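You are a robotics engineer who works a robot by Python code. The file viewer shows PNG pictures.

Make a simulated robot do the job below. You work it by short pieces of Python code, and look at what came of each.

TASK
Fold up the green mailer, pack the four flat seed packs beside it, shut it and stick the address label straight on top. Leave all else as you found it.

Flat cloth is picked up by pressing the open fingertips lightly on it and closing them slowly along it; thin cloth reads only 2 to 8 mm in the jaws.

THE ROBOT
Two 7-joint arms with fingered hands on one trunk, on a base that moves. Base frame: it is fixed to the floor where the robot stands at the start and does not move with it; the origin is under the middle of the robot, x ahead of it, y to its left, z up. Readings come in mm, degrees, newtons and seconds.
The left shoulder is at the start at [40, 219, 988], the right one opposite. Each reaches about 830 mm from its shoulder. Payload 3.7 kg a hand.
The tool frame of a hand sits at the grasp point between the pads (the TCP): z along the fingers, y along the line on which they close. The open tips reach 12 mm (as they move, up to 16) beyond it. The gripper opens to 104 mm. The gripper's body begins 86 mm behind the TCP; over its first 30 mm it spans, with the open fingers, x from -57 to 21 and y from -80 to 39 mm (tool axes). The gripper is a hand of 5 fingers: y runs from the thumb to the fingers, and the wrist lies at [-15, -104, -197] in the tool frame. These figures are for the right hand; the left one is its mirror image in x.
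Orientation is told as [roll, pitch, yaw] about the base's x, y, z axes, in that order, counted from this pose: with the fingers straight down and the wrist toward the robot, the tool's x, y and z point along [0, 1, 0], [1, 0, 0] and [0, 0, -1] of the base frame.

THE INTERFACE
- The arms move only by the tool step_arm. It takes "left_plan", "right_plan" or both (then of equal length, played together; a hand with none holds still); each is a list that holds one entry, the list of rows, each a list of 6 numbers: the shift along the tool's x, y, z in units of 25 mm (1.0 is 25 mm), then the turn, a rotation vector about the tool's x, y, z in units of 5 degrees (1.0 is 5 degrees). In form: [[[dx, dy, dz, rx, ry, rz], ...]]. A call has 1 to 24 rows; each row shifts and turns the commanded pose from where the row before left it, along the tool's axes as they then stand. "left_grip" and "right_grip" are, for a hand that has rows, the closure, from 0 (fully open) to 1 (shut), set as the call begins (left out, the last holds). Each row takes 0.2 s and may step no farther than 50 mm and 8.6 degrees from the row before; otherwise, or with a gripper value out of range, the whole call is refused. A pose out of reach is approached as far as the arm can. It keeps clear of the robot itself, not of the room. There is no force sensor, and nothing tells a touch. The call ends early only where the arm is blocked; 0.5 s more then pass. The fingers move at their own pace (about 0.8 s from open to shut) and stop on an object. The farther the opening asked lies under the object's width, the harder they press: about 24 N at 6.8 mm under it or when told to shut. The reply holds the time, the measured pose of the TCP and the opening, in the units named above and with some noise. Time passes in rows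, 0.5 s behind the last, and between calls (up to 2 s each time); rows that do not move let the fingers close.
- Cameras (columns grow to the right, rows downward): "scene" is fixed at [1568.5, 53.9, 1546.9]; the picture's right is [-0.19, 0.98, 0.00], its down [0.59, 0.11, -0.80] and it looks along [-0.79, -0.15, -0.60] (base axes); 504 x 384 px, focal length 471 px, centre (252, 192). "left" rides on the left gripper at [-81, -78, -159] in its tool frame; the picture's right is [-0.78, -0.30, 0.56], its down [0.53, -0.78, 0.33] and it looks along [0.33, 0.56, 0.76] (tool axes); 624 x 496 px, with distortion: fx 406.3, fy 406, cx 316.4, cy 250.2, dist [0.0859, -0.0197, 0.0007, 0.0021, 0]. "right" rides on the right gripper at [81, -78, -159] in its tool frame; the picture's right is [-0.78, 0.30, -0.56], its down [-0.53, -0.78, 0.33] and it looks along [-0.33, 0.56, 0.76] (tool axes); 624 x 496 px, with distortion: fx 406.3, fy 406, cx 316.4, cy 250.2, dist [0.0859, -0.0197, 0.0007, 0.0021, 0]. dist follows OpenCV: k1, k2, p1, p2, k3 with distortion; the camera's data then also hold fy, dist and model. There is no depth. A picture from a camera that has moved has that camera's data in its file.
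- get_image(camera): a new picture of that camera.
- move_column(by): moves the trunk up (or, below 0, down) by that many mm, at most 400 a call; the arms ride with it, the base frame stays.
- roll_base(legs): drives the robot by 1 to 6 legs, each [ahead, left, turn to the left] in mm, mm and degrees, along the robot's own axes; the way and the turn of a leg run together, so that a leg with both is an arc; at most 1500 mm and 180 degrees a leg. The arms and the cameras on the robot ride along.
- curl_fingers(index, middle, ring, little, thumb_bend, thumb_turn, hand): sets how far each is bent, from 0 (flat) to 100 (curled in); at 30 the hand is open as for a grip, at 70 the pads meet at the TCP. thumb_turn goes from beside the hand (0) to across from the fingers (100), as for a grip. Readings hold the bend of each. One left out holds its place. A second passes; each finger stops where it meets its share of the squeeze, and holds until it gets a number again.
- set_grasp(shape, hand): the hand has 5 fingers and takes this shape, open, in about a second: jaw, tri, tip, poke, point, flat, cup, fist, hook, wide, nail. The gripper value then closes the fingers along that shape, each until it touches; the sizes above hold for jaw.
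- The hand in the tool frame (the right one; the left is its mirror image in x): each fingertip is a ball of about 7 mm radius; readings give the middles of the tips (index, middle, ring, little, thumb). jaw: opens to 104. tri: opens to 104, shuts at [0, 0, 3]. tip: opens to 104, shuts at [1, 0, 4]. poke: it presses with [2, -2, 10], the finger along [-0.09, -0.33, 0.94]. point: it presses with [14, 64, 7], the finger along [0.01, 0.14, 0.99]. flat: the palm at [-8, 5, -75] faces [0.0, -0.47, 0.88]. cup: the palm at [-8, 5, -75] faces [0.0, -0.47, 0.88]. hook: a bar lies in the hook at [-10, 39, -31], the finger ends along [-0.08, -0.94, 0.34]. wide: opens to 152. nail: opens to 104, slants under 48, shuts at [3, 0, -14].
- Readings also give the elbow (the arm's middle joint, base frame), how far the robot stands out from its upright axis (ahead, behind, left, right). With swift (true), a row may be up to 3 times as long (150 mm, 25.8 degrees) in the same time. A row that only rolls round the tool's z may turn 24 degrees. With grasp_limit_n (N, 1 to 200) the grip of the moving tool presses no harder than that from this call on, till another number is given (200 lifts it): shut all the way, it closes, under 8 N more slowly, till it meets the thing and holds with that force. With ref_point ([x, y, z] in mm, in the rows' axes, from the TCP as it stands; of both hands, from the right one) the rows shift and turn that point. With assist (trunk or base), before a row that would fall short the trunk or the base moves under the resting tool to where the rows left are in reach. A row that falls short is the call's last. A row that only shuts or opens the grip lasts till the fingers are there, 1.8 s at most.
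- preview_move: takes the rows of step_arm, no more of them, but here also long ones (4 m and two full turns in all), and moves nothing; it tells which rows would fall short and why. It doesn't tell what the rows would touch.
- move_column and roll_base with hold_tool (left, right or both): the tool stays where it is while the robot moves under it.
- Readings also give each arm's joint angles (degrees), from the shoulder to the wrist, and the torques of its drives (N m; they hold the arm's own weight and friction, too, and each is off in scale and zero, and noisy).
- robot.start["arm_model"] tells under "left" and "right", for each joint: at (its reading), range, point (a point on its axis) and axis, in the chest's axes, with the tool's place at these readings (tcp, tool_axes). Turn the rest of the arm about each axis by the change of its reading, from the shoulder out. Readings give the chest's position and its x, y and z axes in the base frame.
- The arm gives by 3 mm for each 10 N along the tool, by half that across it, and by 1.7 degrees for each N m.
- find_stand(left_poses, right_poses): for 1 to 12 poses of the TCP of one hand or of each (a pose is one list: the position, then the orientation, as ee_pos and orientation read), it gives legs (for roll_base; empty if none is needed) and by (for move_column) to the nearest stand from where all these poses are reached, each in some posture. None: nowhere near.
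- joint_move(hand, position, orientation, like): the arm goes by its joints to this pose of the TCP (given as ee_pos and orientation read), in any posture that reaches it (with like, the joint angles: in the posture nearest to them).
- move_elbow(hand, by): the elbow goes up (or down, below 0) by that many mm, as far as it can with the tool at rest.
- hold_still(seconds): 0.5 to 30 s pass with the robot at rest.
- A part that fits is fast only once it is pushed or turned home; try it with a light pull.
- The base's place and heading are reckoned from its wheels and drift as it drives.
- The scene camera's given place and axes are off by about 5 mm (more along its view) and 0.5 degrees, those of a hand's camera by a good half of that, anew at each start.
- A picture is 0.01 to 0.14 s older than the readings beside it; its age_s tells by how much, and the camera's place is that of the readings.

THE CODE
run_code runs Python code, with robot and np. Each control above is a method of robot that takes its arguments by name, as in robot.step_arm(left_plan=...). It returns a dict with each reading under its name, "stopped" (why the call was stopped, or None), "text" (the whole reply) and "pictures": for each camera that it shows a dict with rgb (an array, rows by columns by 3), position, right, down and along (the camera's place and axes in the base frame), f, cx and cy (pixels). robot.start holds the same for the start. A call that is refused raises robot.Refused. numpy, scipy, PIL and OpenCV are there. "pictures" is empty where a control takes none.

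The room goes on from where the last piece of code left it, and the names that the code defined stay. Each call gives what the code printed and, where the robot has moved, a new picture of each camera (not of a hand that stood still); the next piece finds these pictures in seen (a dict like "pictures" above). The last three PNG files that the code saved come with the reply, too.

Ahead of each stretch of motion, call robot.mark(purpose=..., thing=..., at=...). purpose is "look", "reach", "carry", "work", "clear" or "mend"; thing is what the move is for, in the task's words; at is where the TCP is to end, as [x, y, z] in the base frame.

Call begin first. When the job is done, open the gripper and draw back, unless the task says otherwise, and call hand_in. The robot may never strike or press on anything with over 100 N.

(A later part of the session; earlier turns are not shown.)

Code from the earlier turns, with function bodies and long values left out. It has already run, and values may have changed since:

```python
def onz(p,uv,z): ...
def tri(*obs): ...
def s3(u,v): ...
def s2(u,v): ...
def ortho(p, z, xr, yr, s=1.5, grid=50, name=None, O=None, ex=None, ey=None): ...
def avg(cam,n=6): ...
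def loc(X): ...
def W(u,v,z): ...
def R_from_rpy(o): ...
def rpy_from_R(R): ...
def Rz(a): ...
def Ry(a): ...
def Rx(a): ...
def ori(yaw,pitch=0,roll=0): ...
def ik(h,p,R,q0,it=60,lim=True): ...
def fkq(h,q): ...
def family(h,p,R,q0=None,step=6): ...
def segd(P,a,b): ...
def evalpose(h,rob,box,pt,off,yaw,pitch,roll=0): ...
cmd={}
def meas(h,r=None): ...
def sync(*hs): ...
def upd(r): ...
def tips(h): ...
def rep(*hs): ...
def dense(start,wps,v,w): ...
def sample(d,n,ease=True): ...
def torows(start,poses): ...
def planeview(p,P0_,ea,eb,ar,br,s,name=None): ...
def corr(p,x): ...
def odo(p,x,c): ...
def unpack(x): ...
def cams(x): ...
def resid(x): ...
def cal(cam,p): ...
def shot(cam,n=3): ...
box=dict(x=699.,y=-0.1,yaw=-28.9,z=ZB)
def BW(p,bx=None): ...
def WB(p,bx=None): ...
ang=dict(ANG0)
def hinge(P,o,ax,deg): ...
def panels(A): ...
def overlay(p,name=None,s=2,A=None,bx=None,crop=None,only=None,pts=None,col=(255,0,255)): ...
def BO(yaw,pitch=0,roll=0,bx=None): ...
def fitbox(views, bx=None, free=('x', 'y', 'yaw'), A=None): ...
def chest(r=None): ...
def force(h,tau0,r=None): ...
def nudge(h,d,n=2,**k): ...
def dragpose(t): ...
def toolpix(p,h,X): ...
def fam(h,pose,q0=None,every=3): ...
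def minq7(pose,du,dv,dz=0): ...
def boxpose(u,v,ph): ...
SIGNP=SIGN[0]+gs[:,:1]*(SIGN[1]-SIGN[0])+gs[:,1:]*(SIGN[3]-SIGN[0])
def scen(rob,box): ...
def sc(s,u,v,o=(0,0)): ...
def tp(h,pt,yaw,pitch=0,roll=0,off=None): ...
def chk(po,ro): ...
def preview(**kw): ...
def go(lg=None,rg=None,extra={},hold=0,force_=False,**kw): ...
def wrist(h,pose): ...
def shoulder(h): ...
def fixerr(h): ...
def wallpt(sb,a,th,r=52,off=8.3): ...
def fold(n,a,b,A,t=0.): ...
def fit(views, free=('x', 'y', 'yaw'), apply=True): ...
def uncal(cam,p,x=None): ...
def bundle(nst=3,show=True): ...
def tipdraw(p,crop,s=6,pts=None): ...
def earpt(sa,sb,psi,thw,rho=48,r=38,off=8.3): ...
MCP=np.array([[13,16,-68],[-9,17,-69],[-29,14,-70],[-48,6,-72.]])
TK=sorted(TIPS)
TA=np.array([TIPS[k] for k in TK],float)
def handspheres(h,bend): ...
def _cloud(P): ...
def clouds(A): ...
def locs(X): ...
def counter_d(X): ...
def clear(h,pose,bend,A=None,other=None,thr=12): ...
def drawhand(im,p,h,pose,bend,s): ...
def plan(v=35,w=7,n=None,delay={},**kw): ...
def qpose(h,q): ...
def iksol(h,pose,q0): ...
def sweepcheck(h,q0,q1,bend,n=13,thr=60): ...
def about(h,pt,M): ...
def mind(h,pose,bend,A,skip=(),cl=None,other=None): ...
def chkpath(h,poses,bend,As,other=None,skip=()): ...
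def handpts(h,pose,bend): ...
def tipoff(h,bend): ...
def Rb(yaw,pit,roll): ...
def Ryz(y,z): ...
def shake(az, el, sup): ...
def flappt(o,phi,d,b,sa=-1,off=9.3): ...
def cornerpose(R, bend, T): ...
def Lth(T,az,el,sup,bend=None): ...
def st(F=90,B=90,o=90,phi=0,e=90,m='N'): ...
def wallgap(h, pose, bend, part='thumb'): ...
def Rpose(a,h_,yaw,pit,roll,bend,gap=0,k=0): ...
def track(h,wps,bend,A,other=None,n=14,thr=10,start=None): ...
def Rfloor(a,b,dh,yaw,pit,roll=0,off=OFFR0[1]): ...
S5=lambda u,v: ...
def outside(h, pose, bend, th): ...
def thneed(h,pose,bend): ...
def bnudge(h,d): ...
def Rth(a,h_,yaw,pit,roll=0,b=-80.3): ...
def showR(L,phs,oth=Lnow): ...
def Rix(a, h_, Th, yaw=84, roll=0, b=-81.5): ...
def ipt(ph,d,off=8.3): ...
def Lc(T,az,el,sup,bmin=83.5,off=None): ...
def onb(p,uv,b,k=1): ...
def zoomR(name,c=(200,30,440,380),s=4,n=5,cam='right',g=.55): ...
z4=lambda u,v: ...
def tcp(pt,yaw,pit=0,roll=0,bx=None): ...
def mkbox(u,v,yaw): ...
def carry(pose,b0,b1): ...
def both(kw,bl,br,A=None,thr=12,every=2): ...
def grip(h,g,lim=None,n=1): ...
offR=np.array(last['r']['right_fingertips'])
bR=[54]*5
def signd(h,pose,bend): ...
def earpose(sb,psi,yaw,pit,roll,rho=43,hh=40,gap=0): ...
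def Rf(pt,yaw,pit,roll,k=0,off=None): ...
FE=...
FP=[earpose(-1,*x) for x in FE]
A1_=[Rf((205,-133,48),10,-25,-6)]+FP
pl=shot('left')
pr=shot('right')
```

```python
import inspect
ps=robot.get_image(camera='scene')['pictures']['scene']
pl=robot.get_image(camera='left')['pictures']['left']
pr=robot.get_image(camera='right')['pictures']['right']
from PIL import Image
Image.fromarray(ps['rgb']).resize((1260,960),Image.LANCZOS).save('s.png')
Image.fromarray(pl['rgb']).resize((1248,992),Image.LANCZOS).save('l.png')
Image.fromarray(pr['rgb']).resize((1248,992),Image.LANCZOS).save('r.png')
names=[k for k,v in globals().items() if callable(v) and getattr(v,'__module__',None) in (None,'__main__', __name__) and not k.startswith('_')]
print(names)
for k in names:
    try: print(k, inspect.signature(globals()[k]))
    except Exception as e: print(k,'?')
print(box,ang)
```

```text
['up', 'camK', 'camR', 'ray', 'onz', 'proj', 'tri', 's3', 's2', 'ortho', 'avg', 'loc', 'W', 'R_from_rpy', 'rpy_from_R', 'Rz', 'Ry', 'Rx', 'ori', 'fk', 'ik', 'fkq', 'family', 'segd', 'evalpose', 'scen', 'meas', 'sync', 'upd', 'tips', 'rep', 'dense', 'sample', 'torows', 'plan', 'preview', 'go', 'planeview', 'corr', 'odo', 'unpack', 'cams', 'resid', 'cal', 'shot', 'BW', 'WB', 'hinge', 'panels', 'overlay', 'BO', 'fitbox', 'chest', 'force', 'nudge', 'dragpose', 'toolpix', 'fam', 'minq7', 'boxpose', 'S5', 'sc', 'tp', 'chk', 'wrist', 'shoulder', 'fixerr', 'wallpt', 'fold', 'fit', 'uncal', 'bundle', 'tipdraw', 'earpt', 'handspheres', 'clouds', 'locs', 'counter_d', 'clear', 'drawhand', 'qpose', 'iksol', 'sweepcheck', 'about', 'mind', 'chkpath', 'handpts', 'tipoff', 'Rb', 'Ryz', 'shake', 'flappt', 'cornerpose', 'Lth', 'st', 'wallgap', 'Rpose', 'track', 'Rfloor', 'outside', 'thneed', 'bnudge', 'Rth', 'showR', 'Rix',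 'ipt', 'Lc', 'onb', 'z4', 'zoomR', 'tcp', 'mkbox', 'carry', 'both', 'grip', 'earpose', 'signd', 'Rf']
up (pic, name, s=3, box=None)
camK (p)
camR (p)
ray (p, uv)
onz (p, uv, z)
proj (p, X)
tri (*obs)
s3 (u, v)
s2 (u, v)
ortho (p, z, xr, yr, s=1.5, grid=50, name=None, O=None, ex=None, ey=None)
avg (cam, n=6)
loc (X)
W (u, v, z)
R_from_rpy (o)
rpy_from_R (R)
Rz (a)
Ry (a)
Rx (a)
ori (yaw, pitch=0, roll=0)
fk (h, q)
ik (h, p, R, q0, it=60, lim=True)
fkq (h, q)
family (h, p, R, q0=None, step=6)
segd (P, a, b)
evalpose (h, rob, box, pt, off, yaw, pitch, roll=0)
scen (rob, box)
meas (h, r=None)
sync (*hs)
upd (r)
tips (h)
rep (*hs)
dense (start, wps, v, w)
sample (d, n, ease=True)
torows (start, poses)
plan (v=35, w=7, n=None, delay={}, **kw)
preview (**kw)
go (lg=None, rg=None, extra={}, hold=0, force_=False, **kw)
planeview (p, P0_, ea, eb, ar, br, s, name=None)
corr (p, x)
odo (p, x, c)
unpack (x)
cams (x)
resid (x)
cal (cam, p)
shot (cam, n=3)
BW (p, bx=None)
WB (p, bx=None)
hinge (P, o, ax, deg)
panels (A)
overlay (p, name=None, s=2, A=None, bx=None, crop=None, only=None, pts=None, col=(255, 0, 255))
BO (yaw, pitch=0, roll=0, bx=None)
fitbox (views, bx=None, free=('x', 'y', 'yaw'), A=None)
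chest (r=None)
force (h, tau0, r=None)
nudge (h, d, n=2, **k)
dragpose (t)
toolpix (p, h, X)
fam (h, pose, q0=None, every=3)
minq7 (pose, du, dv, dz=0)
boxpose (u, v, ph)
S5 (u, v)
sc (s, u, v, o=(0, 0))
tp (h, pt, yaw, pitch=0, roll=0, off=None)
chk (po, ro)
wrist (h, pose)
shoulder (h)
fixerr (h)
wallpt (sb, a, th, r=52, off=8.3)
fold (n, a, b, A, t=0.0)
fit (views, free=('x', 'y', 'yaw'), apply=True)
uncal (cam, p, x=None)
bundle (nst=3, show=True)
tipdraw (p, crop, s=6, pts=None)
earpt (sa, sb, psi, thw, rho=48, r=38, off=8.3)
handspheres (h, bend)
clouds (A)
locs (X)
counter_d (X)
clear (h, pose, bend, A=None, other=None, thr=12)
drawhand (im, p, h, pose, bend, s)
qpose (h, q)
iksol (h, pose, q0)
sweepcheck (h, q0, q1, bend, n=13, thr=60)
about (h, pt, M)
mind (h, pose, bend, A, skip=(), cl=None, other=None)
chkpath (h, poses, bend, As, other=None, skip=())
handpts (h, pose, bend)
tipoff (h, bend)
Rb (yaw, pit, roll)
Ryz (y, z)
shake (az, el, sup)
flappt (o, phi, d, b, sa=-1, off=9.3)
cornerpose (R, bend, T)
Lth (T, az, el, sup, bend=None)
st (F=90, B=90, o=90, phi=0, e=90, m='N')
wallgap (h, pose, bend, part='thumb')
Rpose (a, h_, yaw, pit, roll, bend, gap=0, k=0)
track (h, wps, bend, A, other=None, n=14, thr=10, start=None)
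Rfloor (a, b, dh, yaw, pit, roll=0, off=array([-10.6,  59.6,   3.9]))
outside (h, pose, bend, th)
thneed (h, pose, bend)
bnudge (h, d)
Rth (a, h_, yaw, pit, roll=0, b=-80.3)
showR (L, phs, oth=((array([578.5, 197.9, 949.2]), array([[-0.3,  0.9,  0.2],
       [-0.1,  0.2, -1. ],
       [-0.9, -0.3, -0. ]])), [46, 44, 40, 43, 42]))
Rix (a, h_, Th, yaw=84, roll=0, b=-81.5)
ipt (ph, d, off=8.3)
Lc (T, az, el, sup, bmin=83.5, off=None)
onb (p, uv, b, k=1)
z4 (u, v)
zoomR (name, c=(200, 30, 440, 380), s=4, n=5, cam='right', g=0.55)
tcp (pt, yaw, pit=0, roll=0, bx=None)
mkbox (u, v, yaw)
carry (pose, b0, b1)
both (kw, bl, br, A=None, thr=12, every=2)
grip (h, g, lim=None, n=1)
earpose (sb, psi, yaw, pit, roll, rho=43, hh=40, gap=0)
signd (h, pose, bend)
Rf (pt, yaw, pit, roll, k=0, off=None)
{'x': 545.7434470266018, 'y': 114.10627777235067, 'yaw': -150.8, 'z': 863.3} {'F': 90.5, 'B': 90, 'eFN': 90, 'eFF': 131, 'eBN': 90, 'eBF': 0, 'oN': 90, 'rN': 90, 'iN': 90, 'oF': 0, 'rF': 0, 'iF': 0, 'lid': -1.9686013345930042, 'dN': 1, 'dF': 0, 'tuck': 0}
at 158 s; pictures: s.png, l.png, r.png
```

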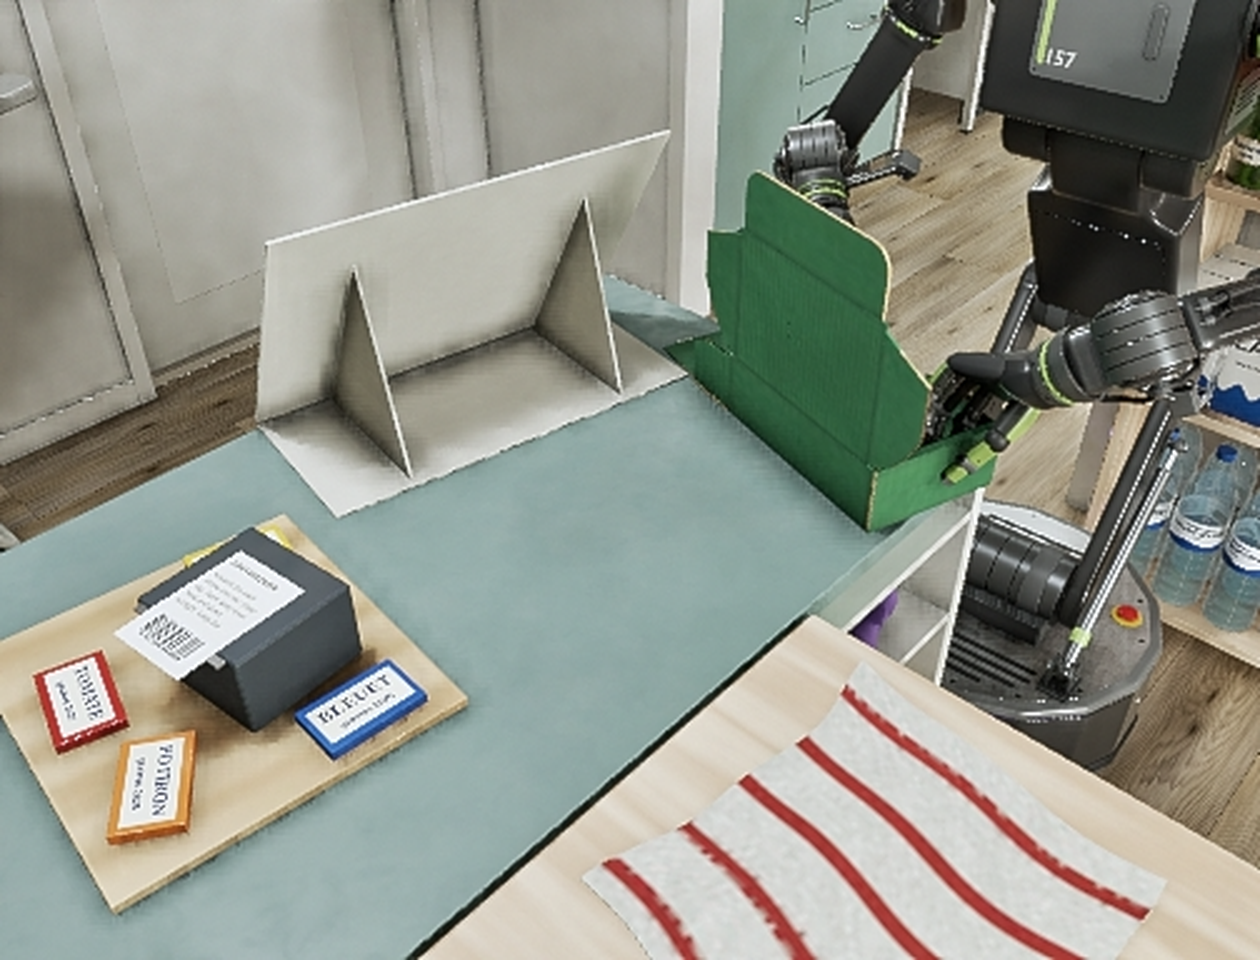

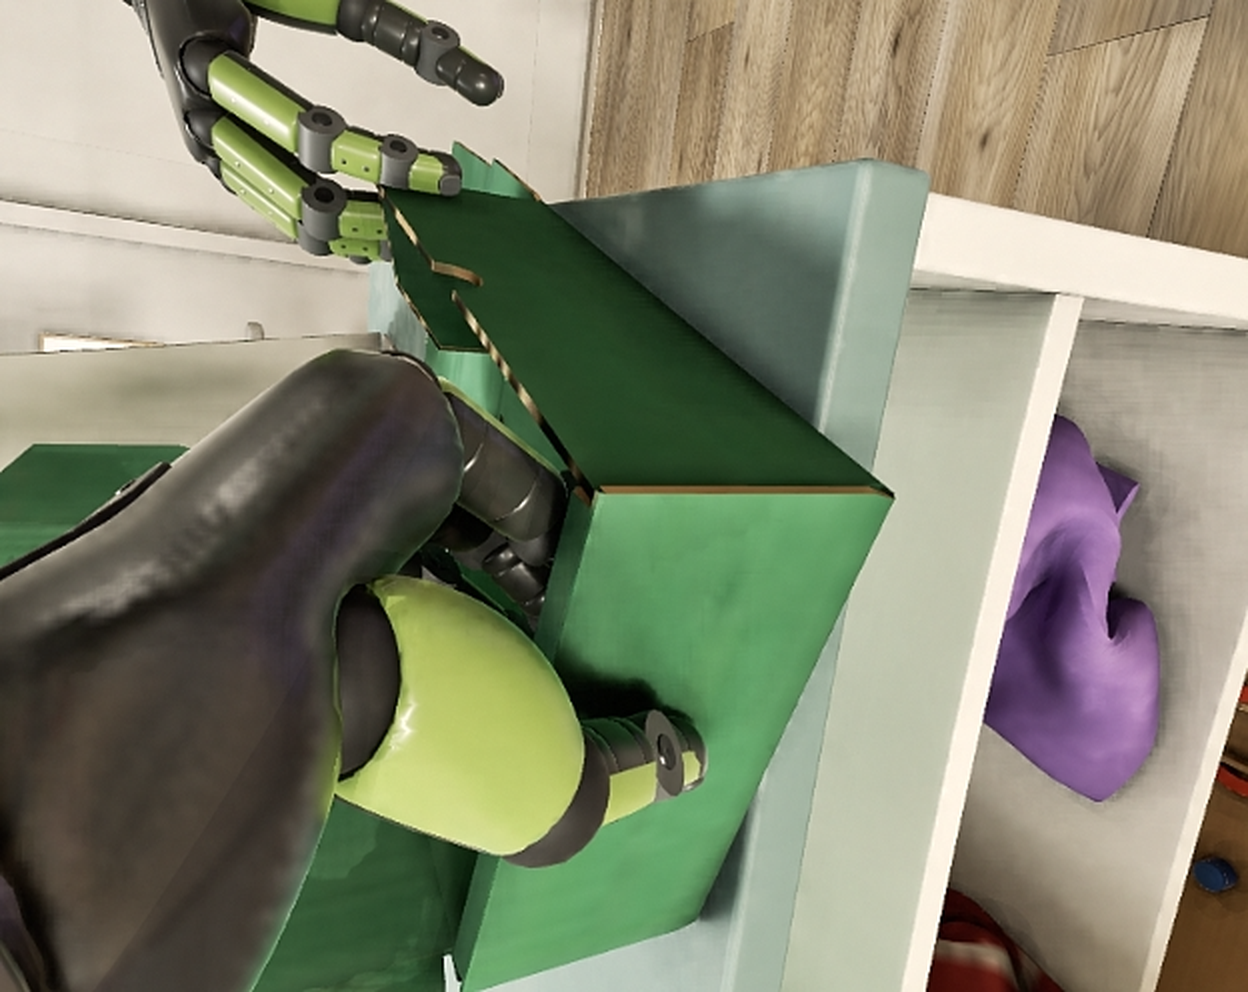

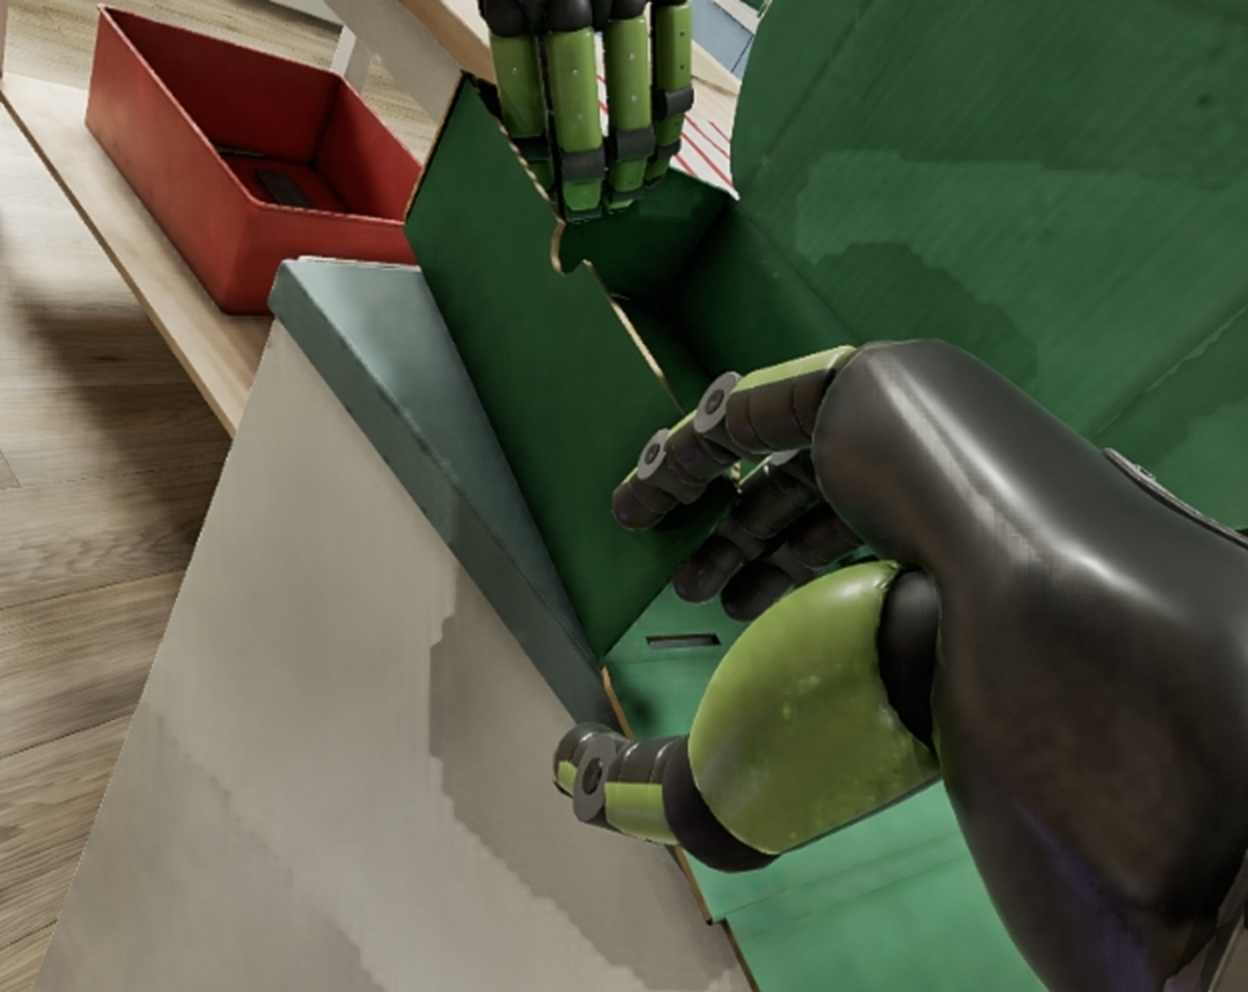

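```python
print(SIGNP.shape,SIGNP.min(0),SIGNP.max(0),offR,bR)
```

```text
(280, 3) [-224. -440.  863.] [ 214. -225. 1122.] [[  6.3  27.    3.7]
 [-11.2  27.7   3. ]
 [-26.7  29.6   0.1]
 [-42.8  30.  -12.4]
 [ -0.4 -29.    3.7]] [54, 54, 54, 54, 54]
at 158 s; pictures: none, as the robot has not moved
```

```python
ps=shot('scene',6); pl=shot('left'); pr=shot('right')
box0=dict(box)
box.update(mkbox(-165,28,-109))
fit([(pl,[('o',-184.3,-74.5,s2(598,490)),('o',-116,-74.5,s2(890,493)),('o',184.3,-74.5,s2(494,160))]),
     (pr,[('base',108.7,-39,s2(683,640)),('base',115,-73.5,s2(603,662)),('o',184.3,-74.5,s2(711,921))])])
overlay(pl,'l.png'); overlay(pr,'r.png')
im=overlay(ps,None,s=5,crop=(80,30,420,240)); Image.fromarray(im).save('s.png')
rep()
for nm,a,b,z in [('tl',(126,93),(107,97),1122),('tr',(274,48),(268,52),1122),('pc',(283,142),(276,150),863),('pf',(153,203),(136,206),863)]:
    print(nm,loc(onz(ps,a,z)),loc(onz(ps,b,z)))
```

```text
res [-1.5  0.1 -3.1 -2.3 -0.8 -2.4  0.3 -1.2  1.2 -0.8 -0.7 -3.7]
{'x': 579.3, 'y': 100.5, 'yaw': -140.0} local [-152.    32.2] -111.2
left P [644.8 182.9 900.8] err [9.9 5.9 1.3] [-0.2 -0.7  1.2] gap 4.0 bend [72.0, 72.0, 72.0, 71.0, 66.0, 100.0] 
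   q [59.9, 20.9, -44.5, 52.4, 92.8, -83.7, -122.7] elbow [493.7, 511.1, 1063.5]
right P [417.2  87.6 898.7] err [-4.5 -3.   1.2] [-0.1 -0.8 -0.2] gap 37.0 bend [65.0, 54.0, 54.0, 54.0, 55.0, 100.0] 
   q [7.6, 25.6, -17.3, 121.1, 43.0, -58.1, -2.6] elbow [-17.9, 24.9, 915.3]
t 157.1 chest [69.2, 380.4, 1198.8] base [66.8, 381.3, -29.1]
tl [ 199.4 -303.5 1122. ] [ 235.8 -318.8 1122. ]
tr [-199.9 -220.1 1122. ] [-168.7 -215.2 1122. ]
pc [-200.9 -180.8  863. ] [-154.8 -170.9  863. ]
pf [ 211.9 -255.7  863. ] [ 244.1 -277.9  863. ]
at 158 s; pictures: l.png, r.png, s.png
```

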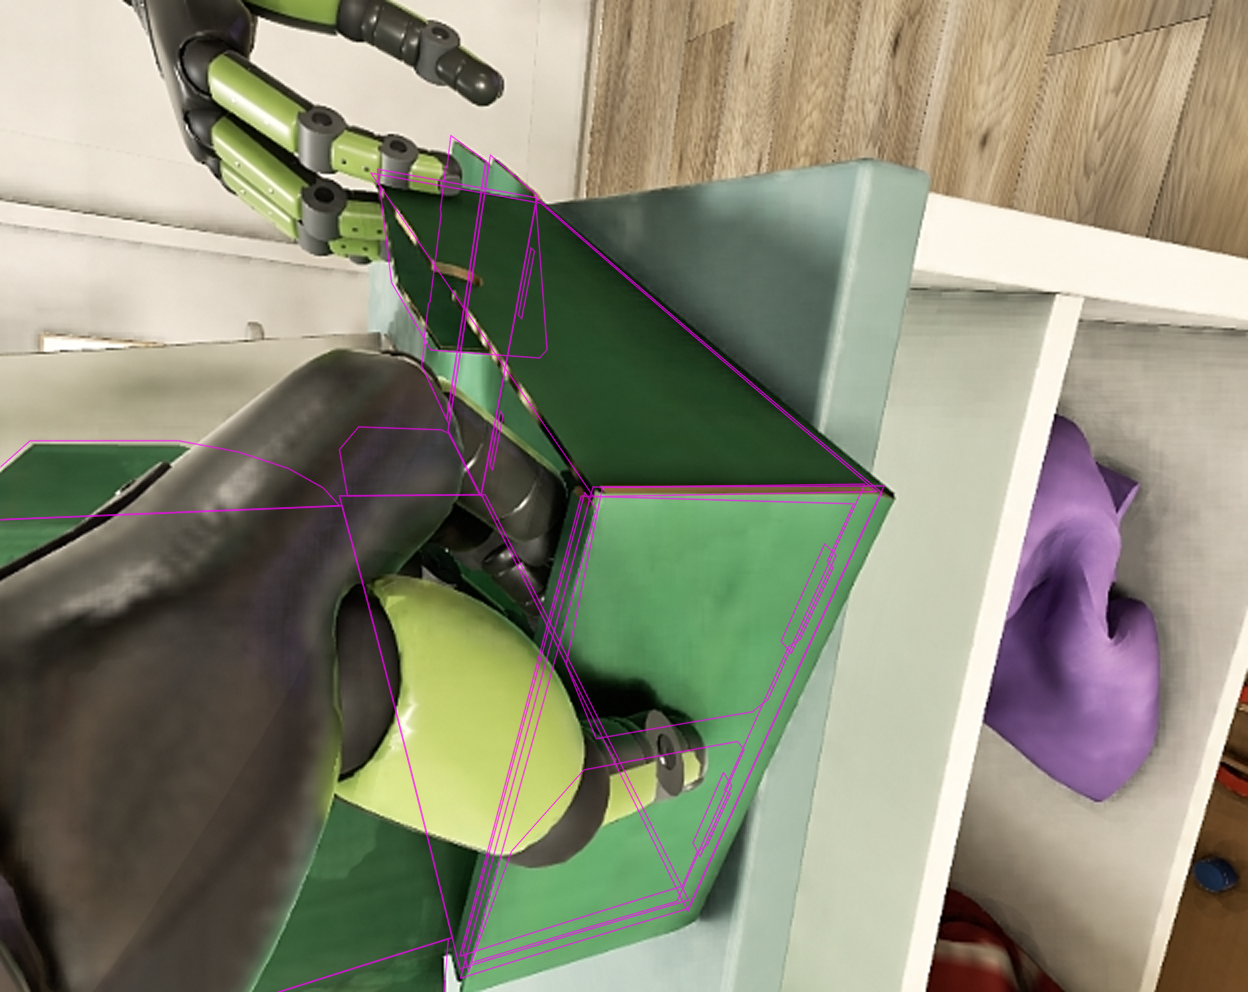

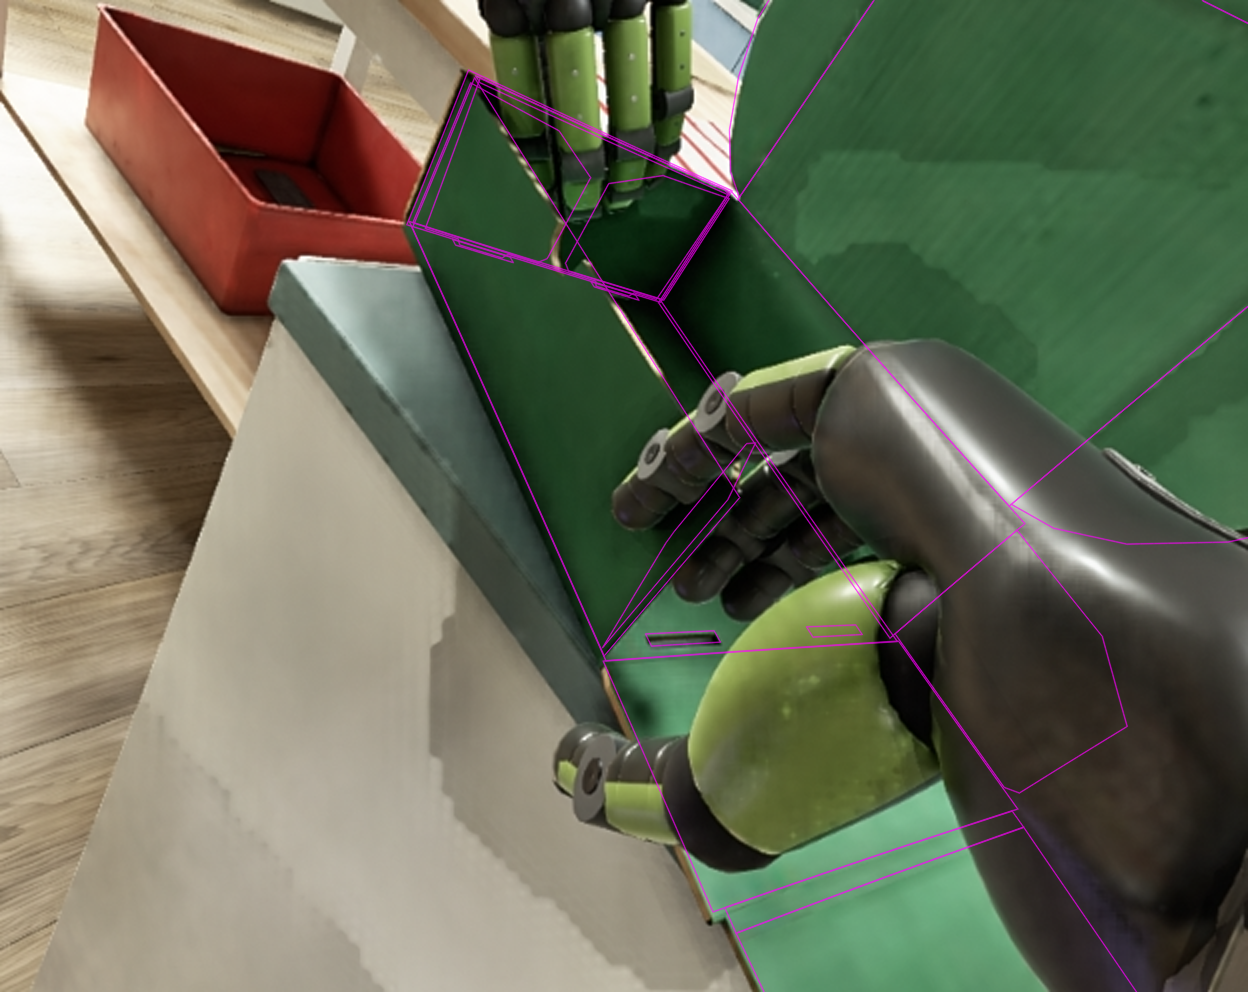

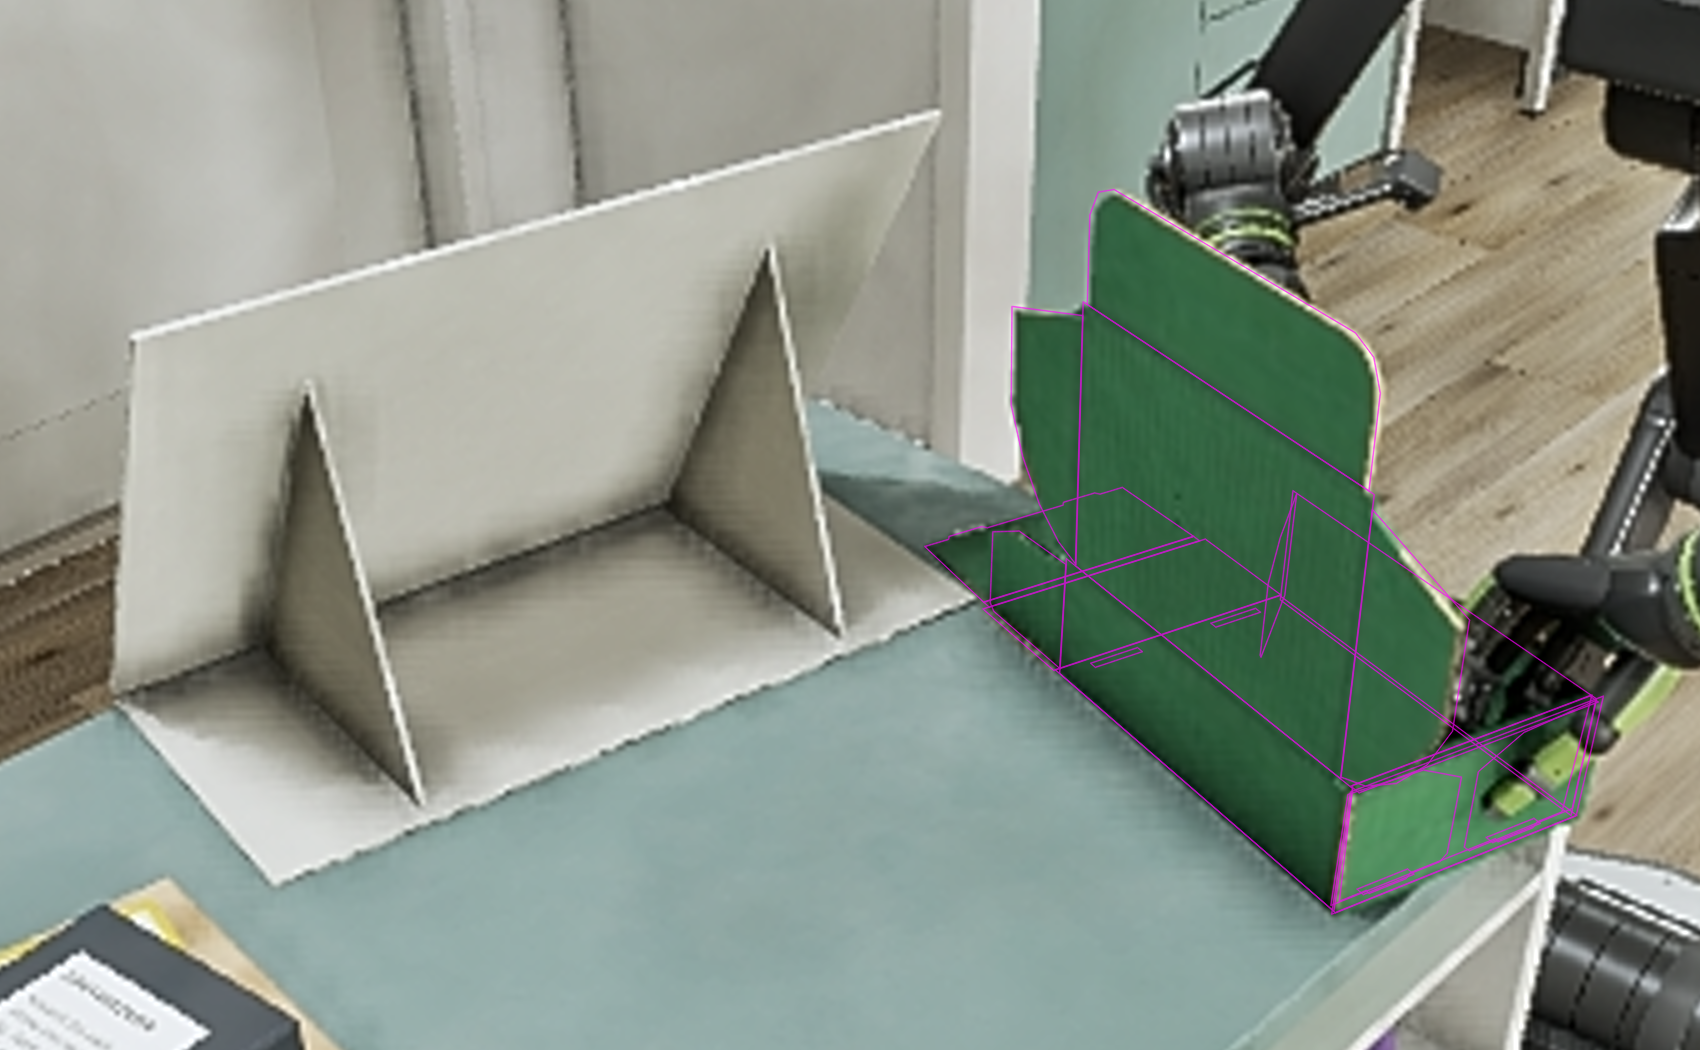

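```python
print('R tips',WB(tips('right')).round(1)); print('L tips',WB(tips('left')).round(1))
print('R tcp',WB(meas('right')[0]),'cmd',WB(cmd['right'][0]))
Rb_=Rz(box['yaw']).T
print('R axes',(Rb_@meas('right')[1]).round(2)); print('L axes',(Rb_@meas('left')[1]).round(2))
# sign rigid shift
A0=np.array([loc(onz(ps,a,z))[:2] for a,z in [((126,93),1122),((274,48),1122),((153,203),863)]])
A1=np.array([loc(onz(ps,a,z))[:2] for a,z in [((106.3,97),1122),((267.6,52),1122),((135,206.6),863)]])
def rigid2(A0,A1):
    c0,c1=A0.mean(0),A1.mean(0); H=(A0-c0).T@(A1-c1); th=np.arctan2(H[0,1]-H[1,0],H[0,0]+H[1,1]); M=np.array([[np.cos(th),-np.sin(th)],[np.sin(th),np.cos(th)]]); return np.degrees(th),M,c1-M@c0
th,M,t=rigid2(A0,A1); c=np.array([0,-312.]); print(th,M@c+t-c)
SIGNP0=SIGNP.copy(); SIGNP=SIGNP0.copy(); SIGNP[:,:2]=SIGNP0[:,:2]@M.T+t
print(shoulder('left'),loc(shoulder('left')),loc(shoulder('right')))
print(TK); print(TA[:,0]); print(TA[:,1]); print(TA[:,4]); print(MCP)
print({h:[(j['range']) for j in robot.start['arm_model'][h]['joints']] if 'joints' in robot.start['arm_model'][h] else robot.start['arm_model'][h] for h in ('left','right')})
```

```text
R tips [[ 117.   -91.    39.5]
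 [ 116.   -69.9   41.7]
 [ 123.7  -56.    42.6]
 [ 136.   -42.2   51.6]
 [ 153.1 -108.9   20.7]]
L tips [[-102.8  -24.3   33.7]
 [ -98.6  -11.7   42. ]
 [ -94.4   -0.6   53.3]
 [ -90.3    5.5   69.8]
 [-122.6   -9.8   36.3]]
R tcp [132.5 -94.2  35.4] cmd [127.1 -93.6  34.2]
R axes [[-0.5 -0.8 -0.4]
 [-0.8  0.5  0.1]
 [ 0.2  0.4 -0.9]]
L axes [[ 0.3  0.9  0.1]
 [ 0.8 -0.3  0.5]
 [ 0.5 -0.  -0.8]]
-3.064309640519146 [32.  -7.7]
[ 209.9  552.7 1198.9] [-693.6  250.5 1198.9] [-696.2 -187.4 1198.7]
[0, 15, 30, 50, 70, 85, 100]
[[ 10.4  96.  -24. ]
 [  6.   83.  -14. ]
 [  6.   58.    3. ]
 [  6.   32.    7. ]
 [  6.    7.    4. ]
 [  5.  -12.  -25. ]
 [  6.   -7.  -56. ]]
[[-10. 100. -24.]
 [-11.  83. -13.]
 [-11.  59.   4.]
 [-11.  32.   7.]
 [-11.   7.   4.]
 [-10. -12. -25.]
 [ -9.  -7. -57.]]
[[  0. -83. -14.]
 [  0. -72.  -4.]
 [  0. -60.   2.]
 [  0. -33.   6.]
 [  0.  -8.   3.]
 [  0.  -5. -10.]
 [  0.  -5. -20.]]
[[ 13.  16. -68.]
 [ -9.  17. -69.]
 [-29.  14. -70.]
 [-48.   6. -72.]]
{'left': {'at': [91.8, 40.94, -52.64, 104.5, 67.03, -107.36, 51.36], 'range': [[-66.0, 170.0], [-23.0, 147.0], [-147.0, 147.0], [2.0, 144.0], [-164.0, 164.0], [-115.0, 115.0], [-172.0, 172.0]], 'point': [[39.0, 150.3, 0.7], [39.0, 218.8, 0.7], [110.8, 281.2, 3.1], [288.5, 414.6, 21.0], [333.3, 354.5, 80.6], [392.2, 206.0, 199.5], [425.4, 206.0, 155.6]], 'axis': [[0.0, -1.0, -0.0003], [-0.0324, -0.0003, 0.9995], [-0.755, -0.6552, -0.0247], [0.4232, -0.4582, -0.7817], [-0.2958, 0.7456, -0.5972], [-0.6233, -0.6244, -0.4707], [-0.6026, -0.0001, 0.7981]], 'slides': [False, False, False, False, False, False, False], 'tcp': [496.8, 191.0, 2.3], 'tool_axes': [[-0.0001, 1.0, 0.0001], [1.0, 0.0001, 0.0009], [0.0009, 0.0001, -1.0]], '_a': array([[ 0. , -1. , -0. ],
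       [-0. , -0. ,  1. ],
       [-0.8, -0.7, -0. ],
       [ 0.4, -0.5, -0.8],
       [-0.3,  0.7, -0.6],
       [-0.6, -0.6, -0.5],
       [-0.6, -0. ,  0.8]]), '_p': array([[ 39. , 150.3,   0.7],
       [ 39. , 218.8,   0.7],
       [110.8, 281.2,   3.1],
       [288.5, 414.6,  21. ],
       [333.3, 354.5,  80.6],
       [392.2, 206. , 199.5],
       [425.4, 206. , 155.6]]), '_K': array([[[ 0. ,  0. , -1. ],
        [-0. ,  0. , -0. ],
        [ 1. ,  0. ,  0. ]],

       [[ 0. , -1. , -0. ],
        [ 1. ,  0. ,  0. ],
        [ 0. , -0. ,  0. ]],

       [[ 0. ,  0. , -0.7],
        [-0. ,  0. ,  0.8],
        [ 0.7, -0.8,  0. ]],

       [[ 0. ,  0.8, -0.5],
        [-0.8,  0. , -0.4],
        [ 0.5,  0.4,  0. ]],

       [[ 0. ,  0.6,  0.7],
        [-0.6,  0. ,  0.3],
        [-0.7, -0.3,  0. ]],

       [[ 0. ,  0.5, -0.6],
        [-0.5,  0. ,  0.6],
        [ 0.6, -0.6,  0. ]],

       [[ 0. , -0.8, -0. ],
        [ 0.8,  0. ,  0.6],
        [ 0. , -0.6,  0. ]]]), '_K2': array([[[-1. ,  0. ,  0. ],
        [ 0. , -0. ,  0. ],
        [ 0. ,  0. , -1. ]],

       [[-1. ,  0. , -0. ],
        [ 0. , -1. , -0. ],
        [-0. , -0. , -0. ]],

       [[-0.4,  0.5,  0. ],
        [ 0.5, -0.6,  0. ],
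        [ 0. ,  0. , -1. ]],

       [[-0.8, -0.2, -0.3],
        [-0.2, -0.8,  0.4],
        [-0.3,  0.4, -0.4]],

       [[-0.9, -0.2,  0.2],
        [-0.2, -0.4, -0.4],
        [ 0.2, -0.4, -0.6]],

       [[-0.6,  0.4,  0.3],
        [ 0.4, -0.6,  0.3],
        [ 0.3,  0.3, -0.8]],

       [[-0.6,  0. , -0.5],
        [ 0. , -1. , -0. ],
        [-0.5, -0. , -0.4]]])}, 'right': {'at': [125.32, 35.32, -61.65, 130.17, -72.57, 111.47, -82.11], 'range': [[-66.0, 170.0], [-23.0, 147.0], [-147.0, 147.0], [2.0, 144.0], [-164.0, 164.0], [-115.0, 115.0], [-172.0, 172.0]], 'point': [[39.0, -151.0, 0.6], [39.0, -219.5, 0.6], [102.3, -274.5, 45.5], [252.8, -388.6, 164.0], [234.6, -301.8, 200.3], [170.4, -118.3, 243.4], [203.5, -118.2, 199.5]], 'axis': [[0.0, -1.0, -0.0003], [0.579, 0.0003, -0.8153], [0.6652, -0.5783, 0.4722], [-0.7334, -0.3876, 0.5585], [-0.3222, 0.9216, 0.2165], [-0.7908, -0.1363, -0.5967], [0.6022, 0.0009, -0.7983]], 'slides': [False, False, False, False, False, False, False], 'tcp': [274.9, -103.1, 46.2], 'tool_axes': [[0.0003, 1.0, 0.0013], [1.0, -0.0003, 0.0005], [0.0005, 0.0013, -1.0]], '_a': array([[ 0. , -1. , -0. ],
       [ 0.6,  0. , -0.8],
       [ 0.7, -0.6,  0.5],
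       [-0.7, -0.4,  0.6],
       [-0.3,  0.9,  0.2],
       [-0.8, -0.1, -0.6],
       [ 0.6,  0. , -0.8]]), '_p': array([[  39. , -151. ,    0.6],
       [  39. , -219.5,    0.6],
       [ 102.3, -274.5,   45.5],
       [ 252.8, -388.6,  164. ],
       [ 234.6, -301.8,  200.3],
       [ 170.4, -118.3,  243.4],
       [ 203.5, -118.2,  199.5]]), '_K': array([[[ 0. ,  0. , -1. ],
        [-0. ,  0. , -0. ],
        [ 1. ,  0. ,  0. ]],

       [[ 0. ,  0.8,  0. ],
        [-0.8,  0. , -0.6],
        [-0. ,  0.6,  0. ]],

       [[ 0. , -0.5, -0.6],
        [ 0.5,  0. , -0.7],
        [ 0.6,  0.7,  0. ]],

       [[ 0. , -0.6, -0.4],
        [ 0.6,  0. ,  0.7],
        [ 0.4, -0.7,  0. ]],

       [[ 0. , -0.2,  0.9],
        [ 0.2,  0. ,  0.3],
        [-0.9, -0.3,  0. ]],

       [[ 0. ,  0.6, -0.1],
        [-0.6,  0. ,  0.8],
        [ 0.1, -0.8,  0. ]],

       [[ 0. ,  0.8,  0. ],
        [-0.8,  0. , -0.6],
        [-0. ,  0.6,  0. ]]]), '_K2': array([[[-1. ,  0. ,  0. ],
        [ 0. , -0. ,  0. ],
        [ 0. ,  0. , -1. ]],

       [[-0.7,  0. , -0.5],
        [ 0. , -1. , -0. ],
        [-0.5, -0. , -0.3]],

       [[-0.6, -0.4,  0.3],
        [-0.4, -0.7, -0.3],
        [ 0.3, -0.3, -0.8]],

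       [[-0.5,  0.3, -0.4],
        [ 0.3, -0.8, -0.2],
        [-0.4, -0.2, -0.7]],

       [[-0.9, -0.3, -0.1],
        [-0.3, -0.2,  0.2],
        [-0.1,  0.2, -1. ]],

       [[-0.4,  0.1,  0.5],
        [ 0.1, -1. ,  0.1],
        [ 0.5,  0.1, -0.6]],

       [[-0.6,  0. , -0.5],
        [ 0. , -1. , -0. ],
        [-0.5, -0. , -0.4]]])}}
at 158 s; pictures: none, as the robot has not moved
```

```python
wp=[bnudge('right',(22,-4,1)),bnudge('right',(40,-4,22))]
robot.mark(purpose='mend',thing='green mailer',at=[float(x) for x in wp[-1][0]])
go(right=wp,v=14)
rep()
ps=shot('scene',4); pl=shot('left'); pr=shot('right')
overlay(pl,'l.png'); overlay(pr,'r.png')
im=overlay(ps,None,s=5,crop=(80,30,420,240)); Image.fromarray(im).save('s.png')
```

```text
left P [634.8 177.2 900.8] err [-0.1  0.2  1.3] [-0.3 -0.   0.1] gap 3.2 bend [71.0, 71.0, 71.0, 71.0, 65.0, 100.0] 
   q [59.4, 20.6, -44.6, 53.4, 93.3, -83.9, -122.1] elbow [491.5, 510.0, 1057.6]
right P [387.7  66.8 919.7] err [-0.8 -1.2  0.2] [-0.1 -0.   0.2] gap 41.4 bend [54.0, 54.0, 54.0, 54.0, 55.0, 100.0] 
   q [5.9, 31.7, -12.4, 125.9, 49.6, -60.4, -1.6] elbow [-43.1, 4.4, 930.9]
t 160.2 chest [70.2, 380.3, 1199.7] base [66.9, 381.3, -29.1]
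at 160 s; pictures: scene, right, left, l.png, r.png, s.png
```

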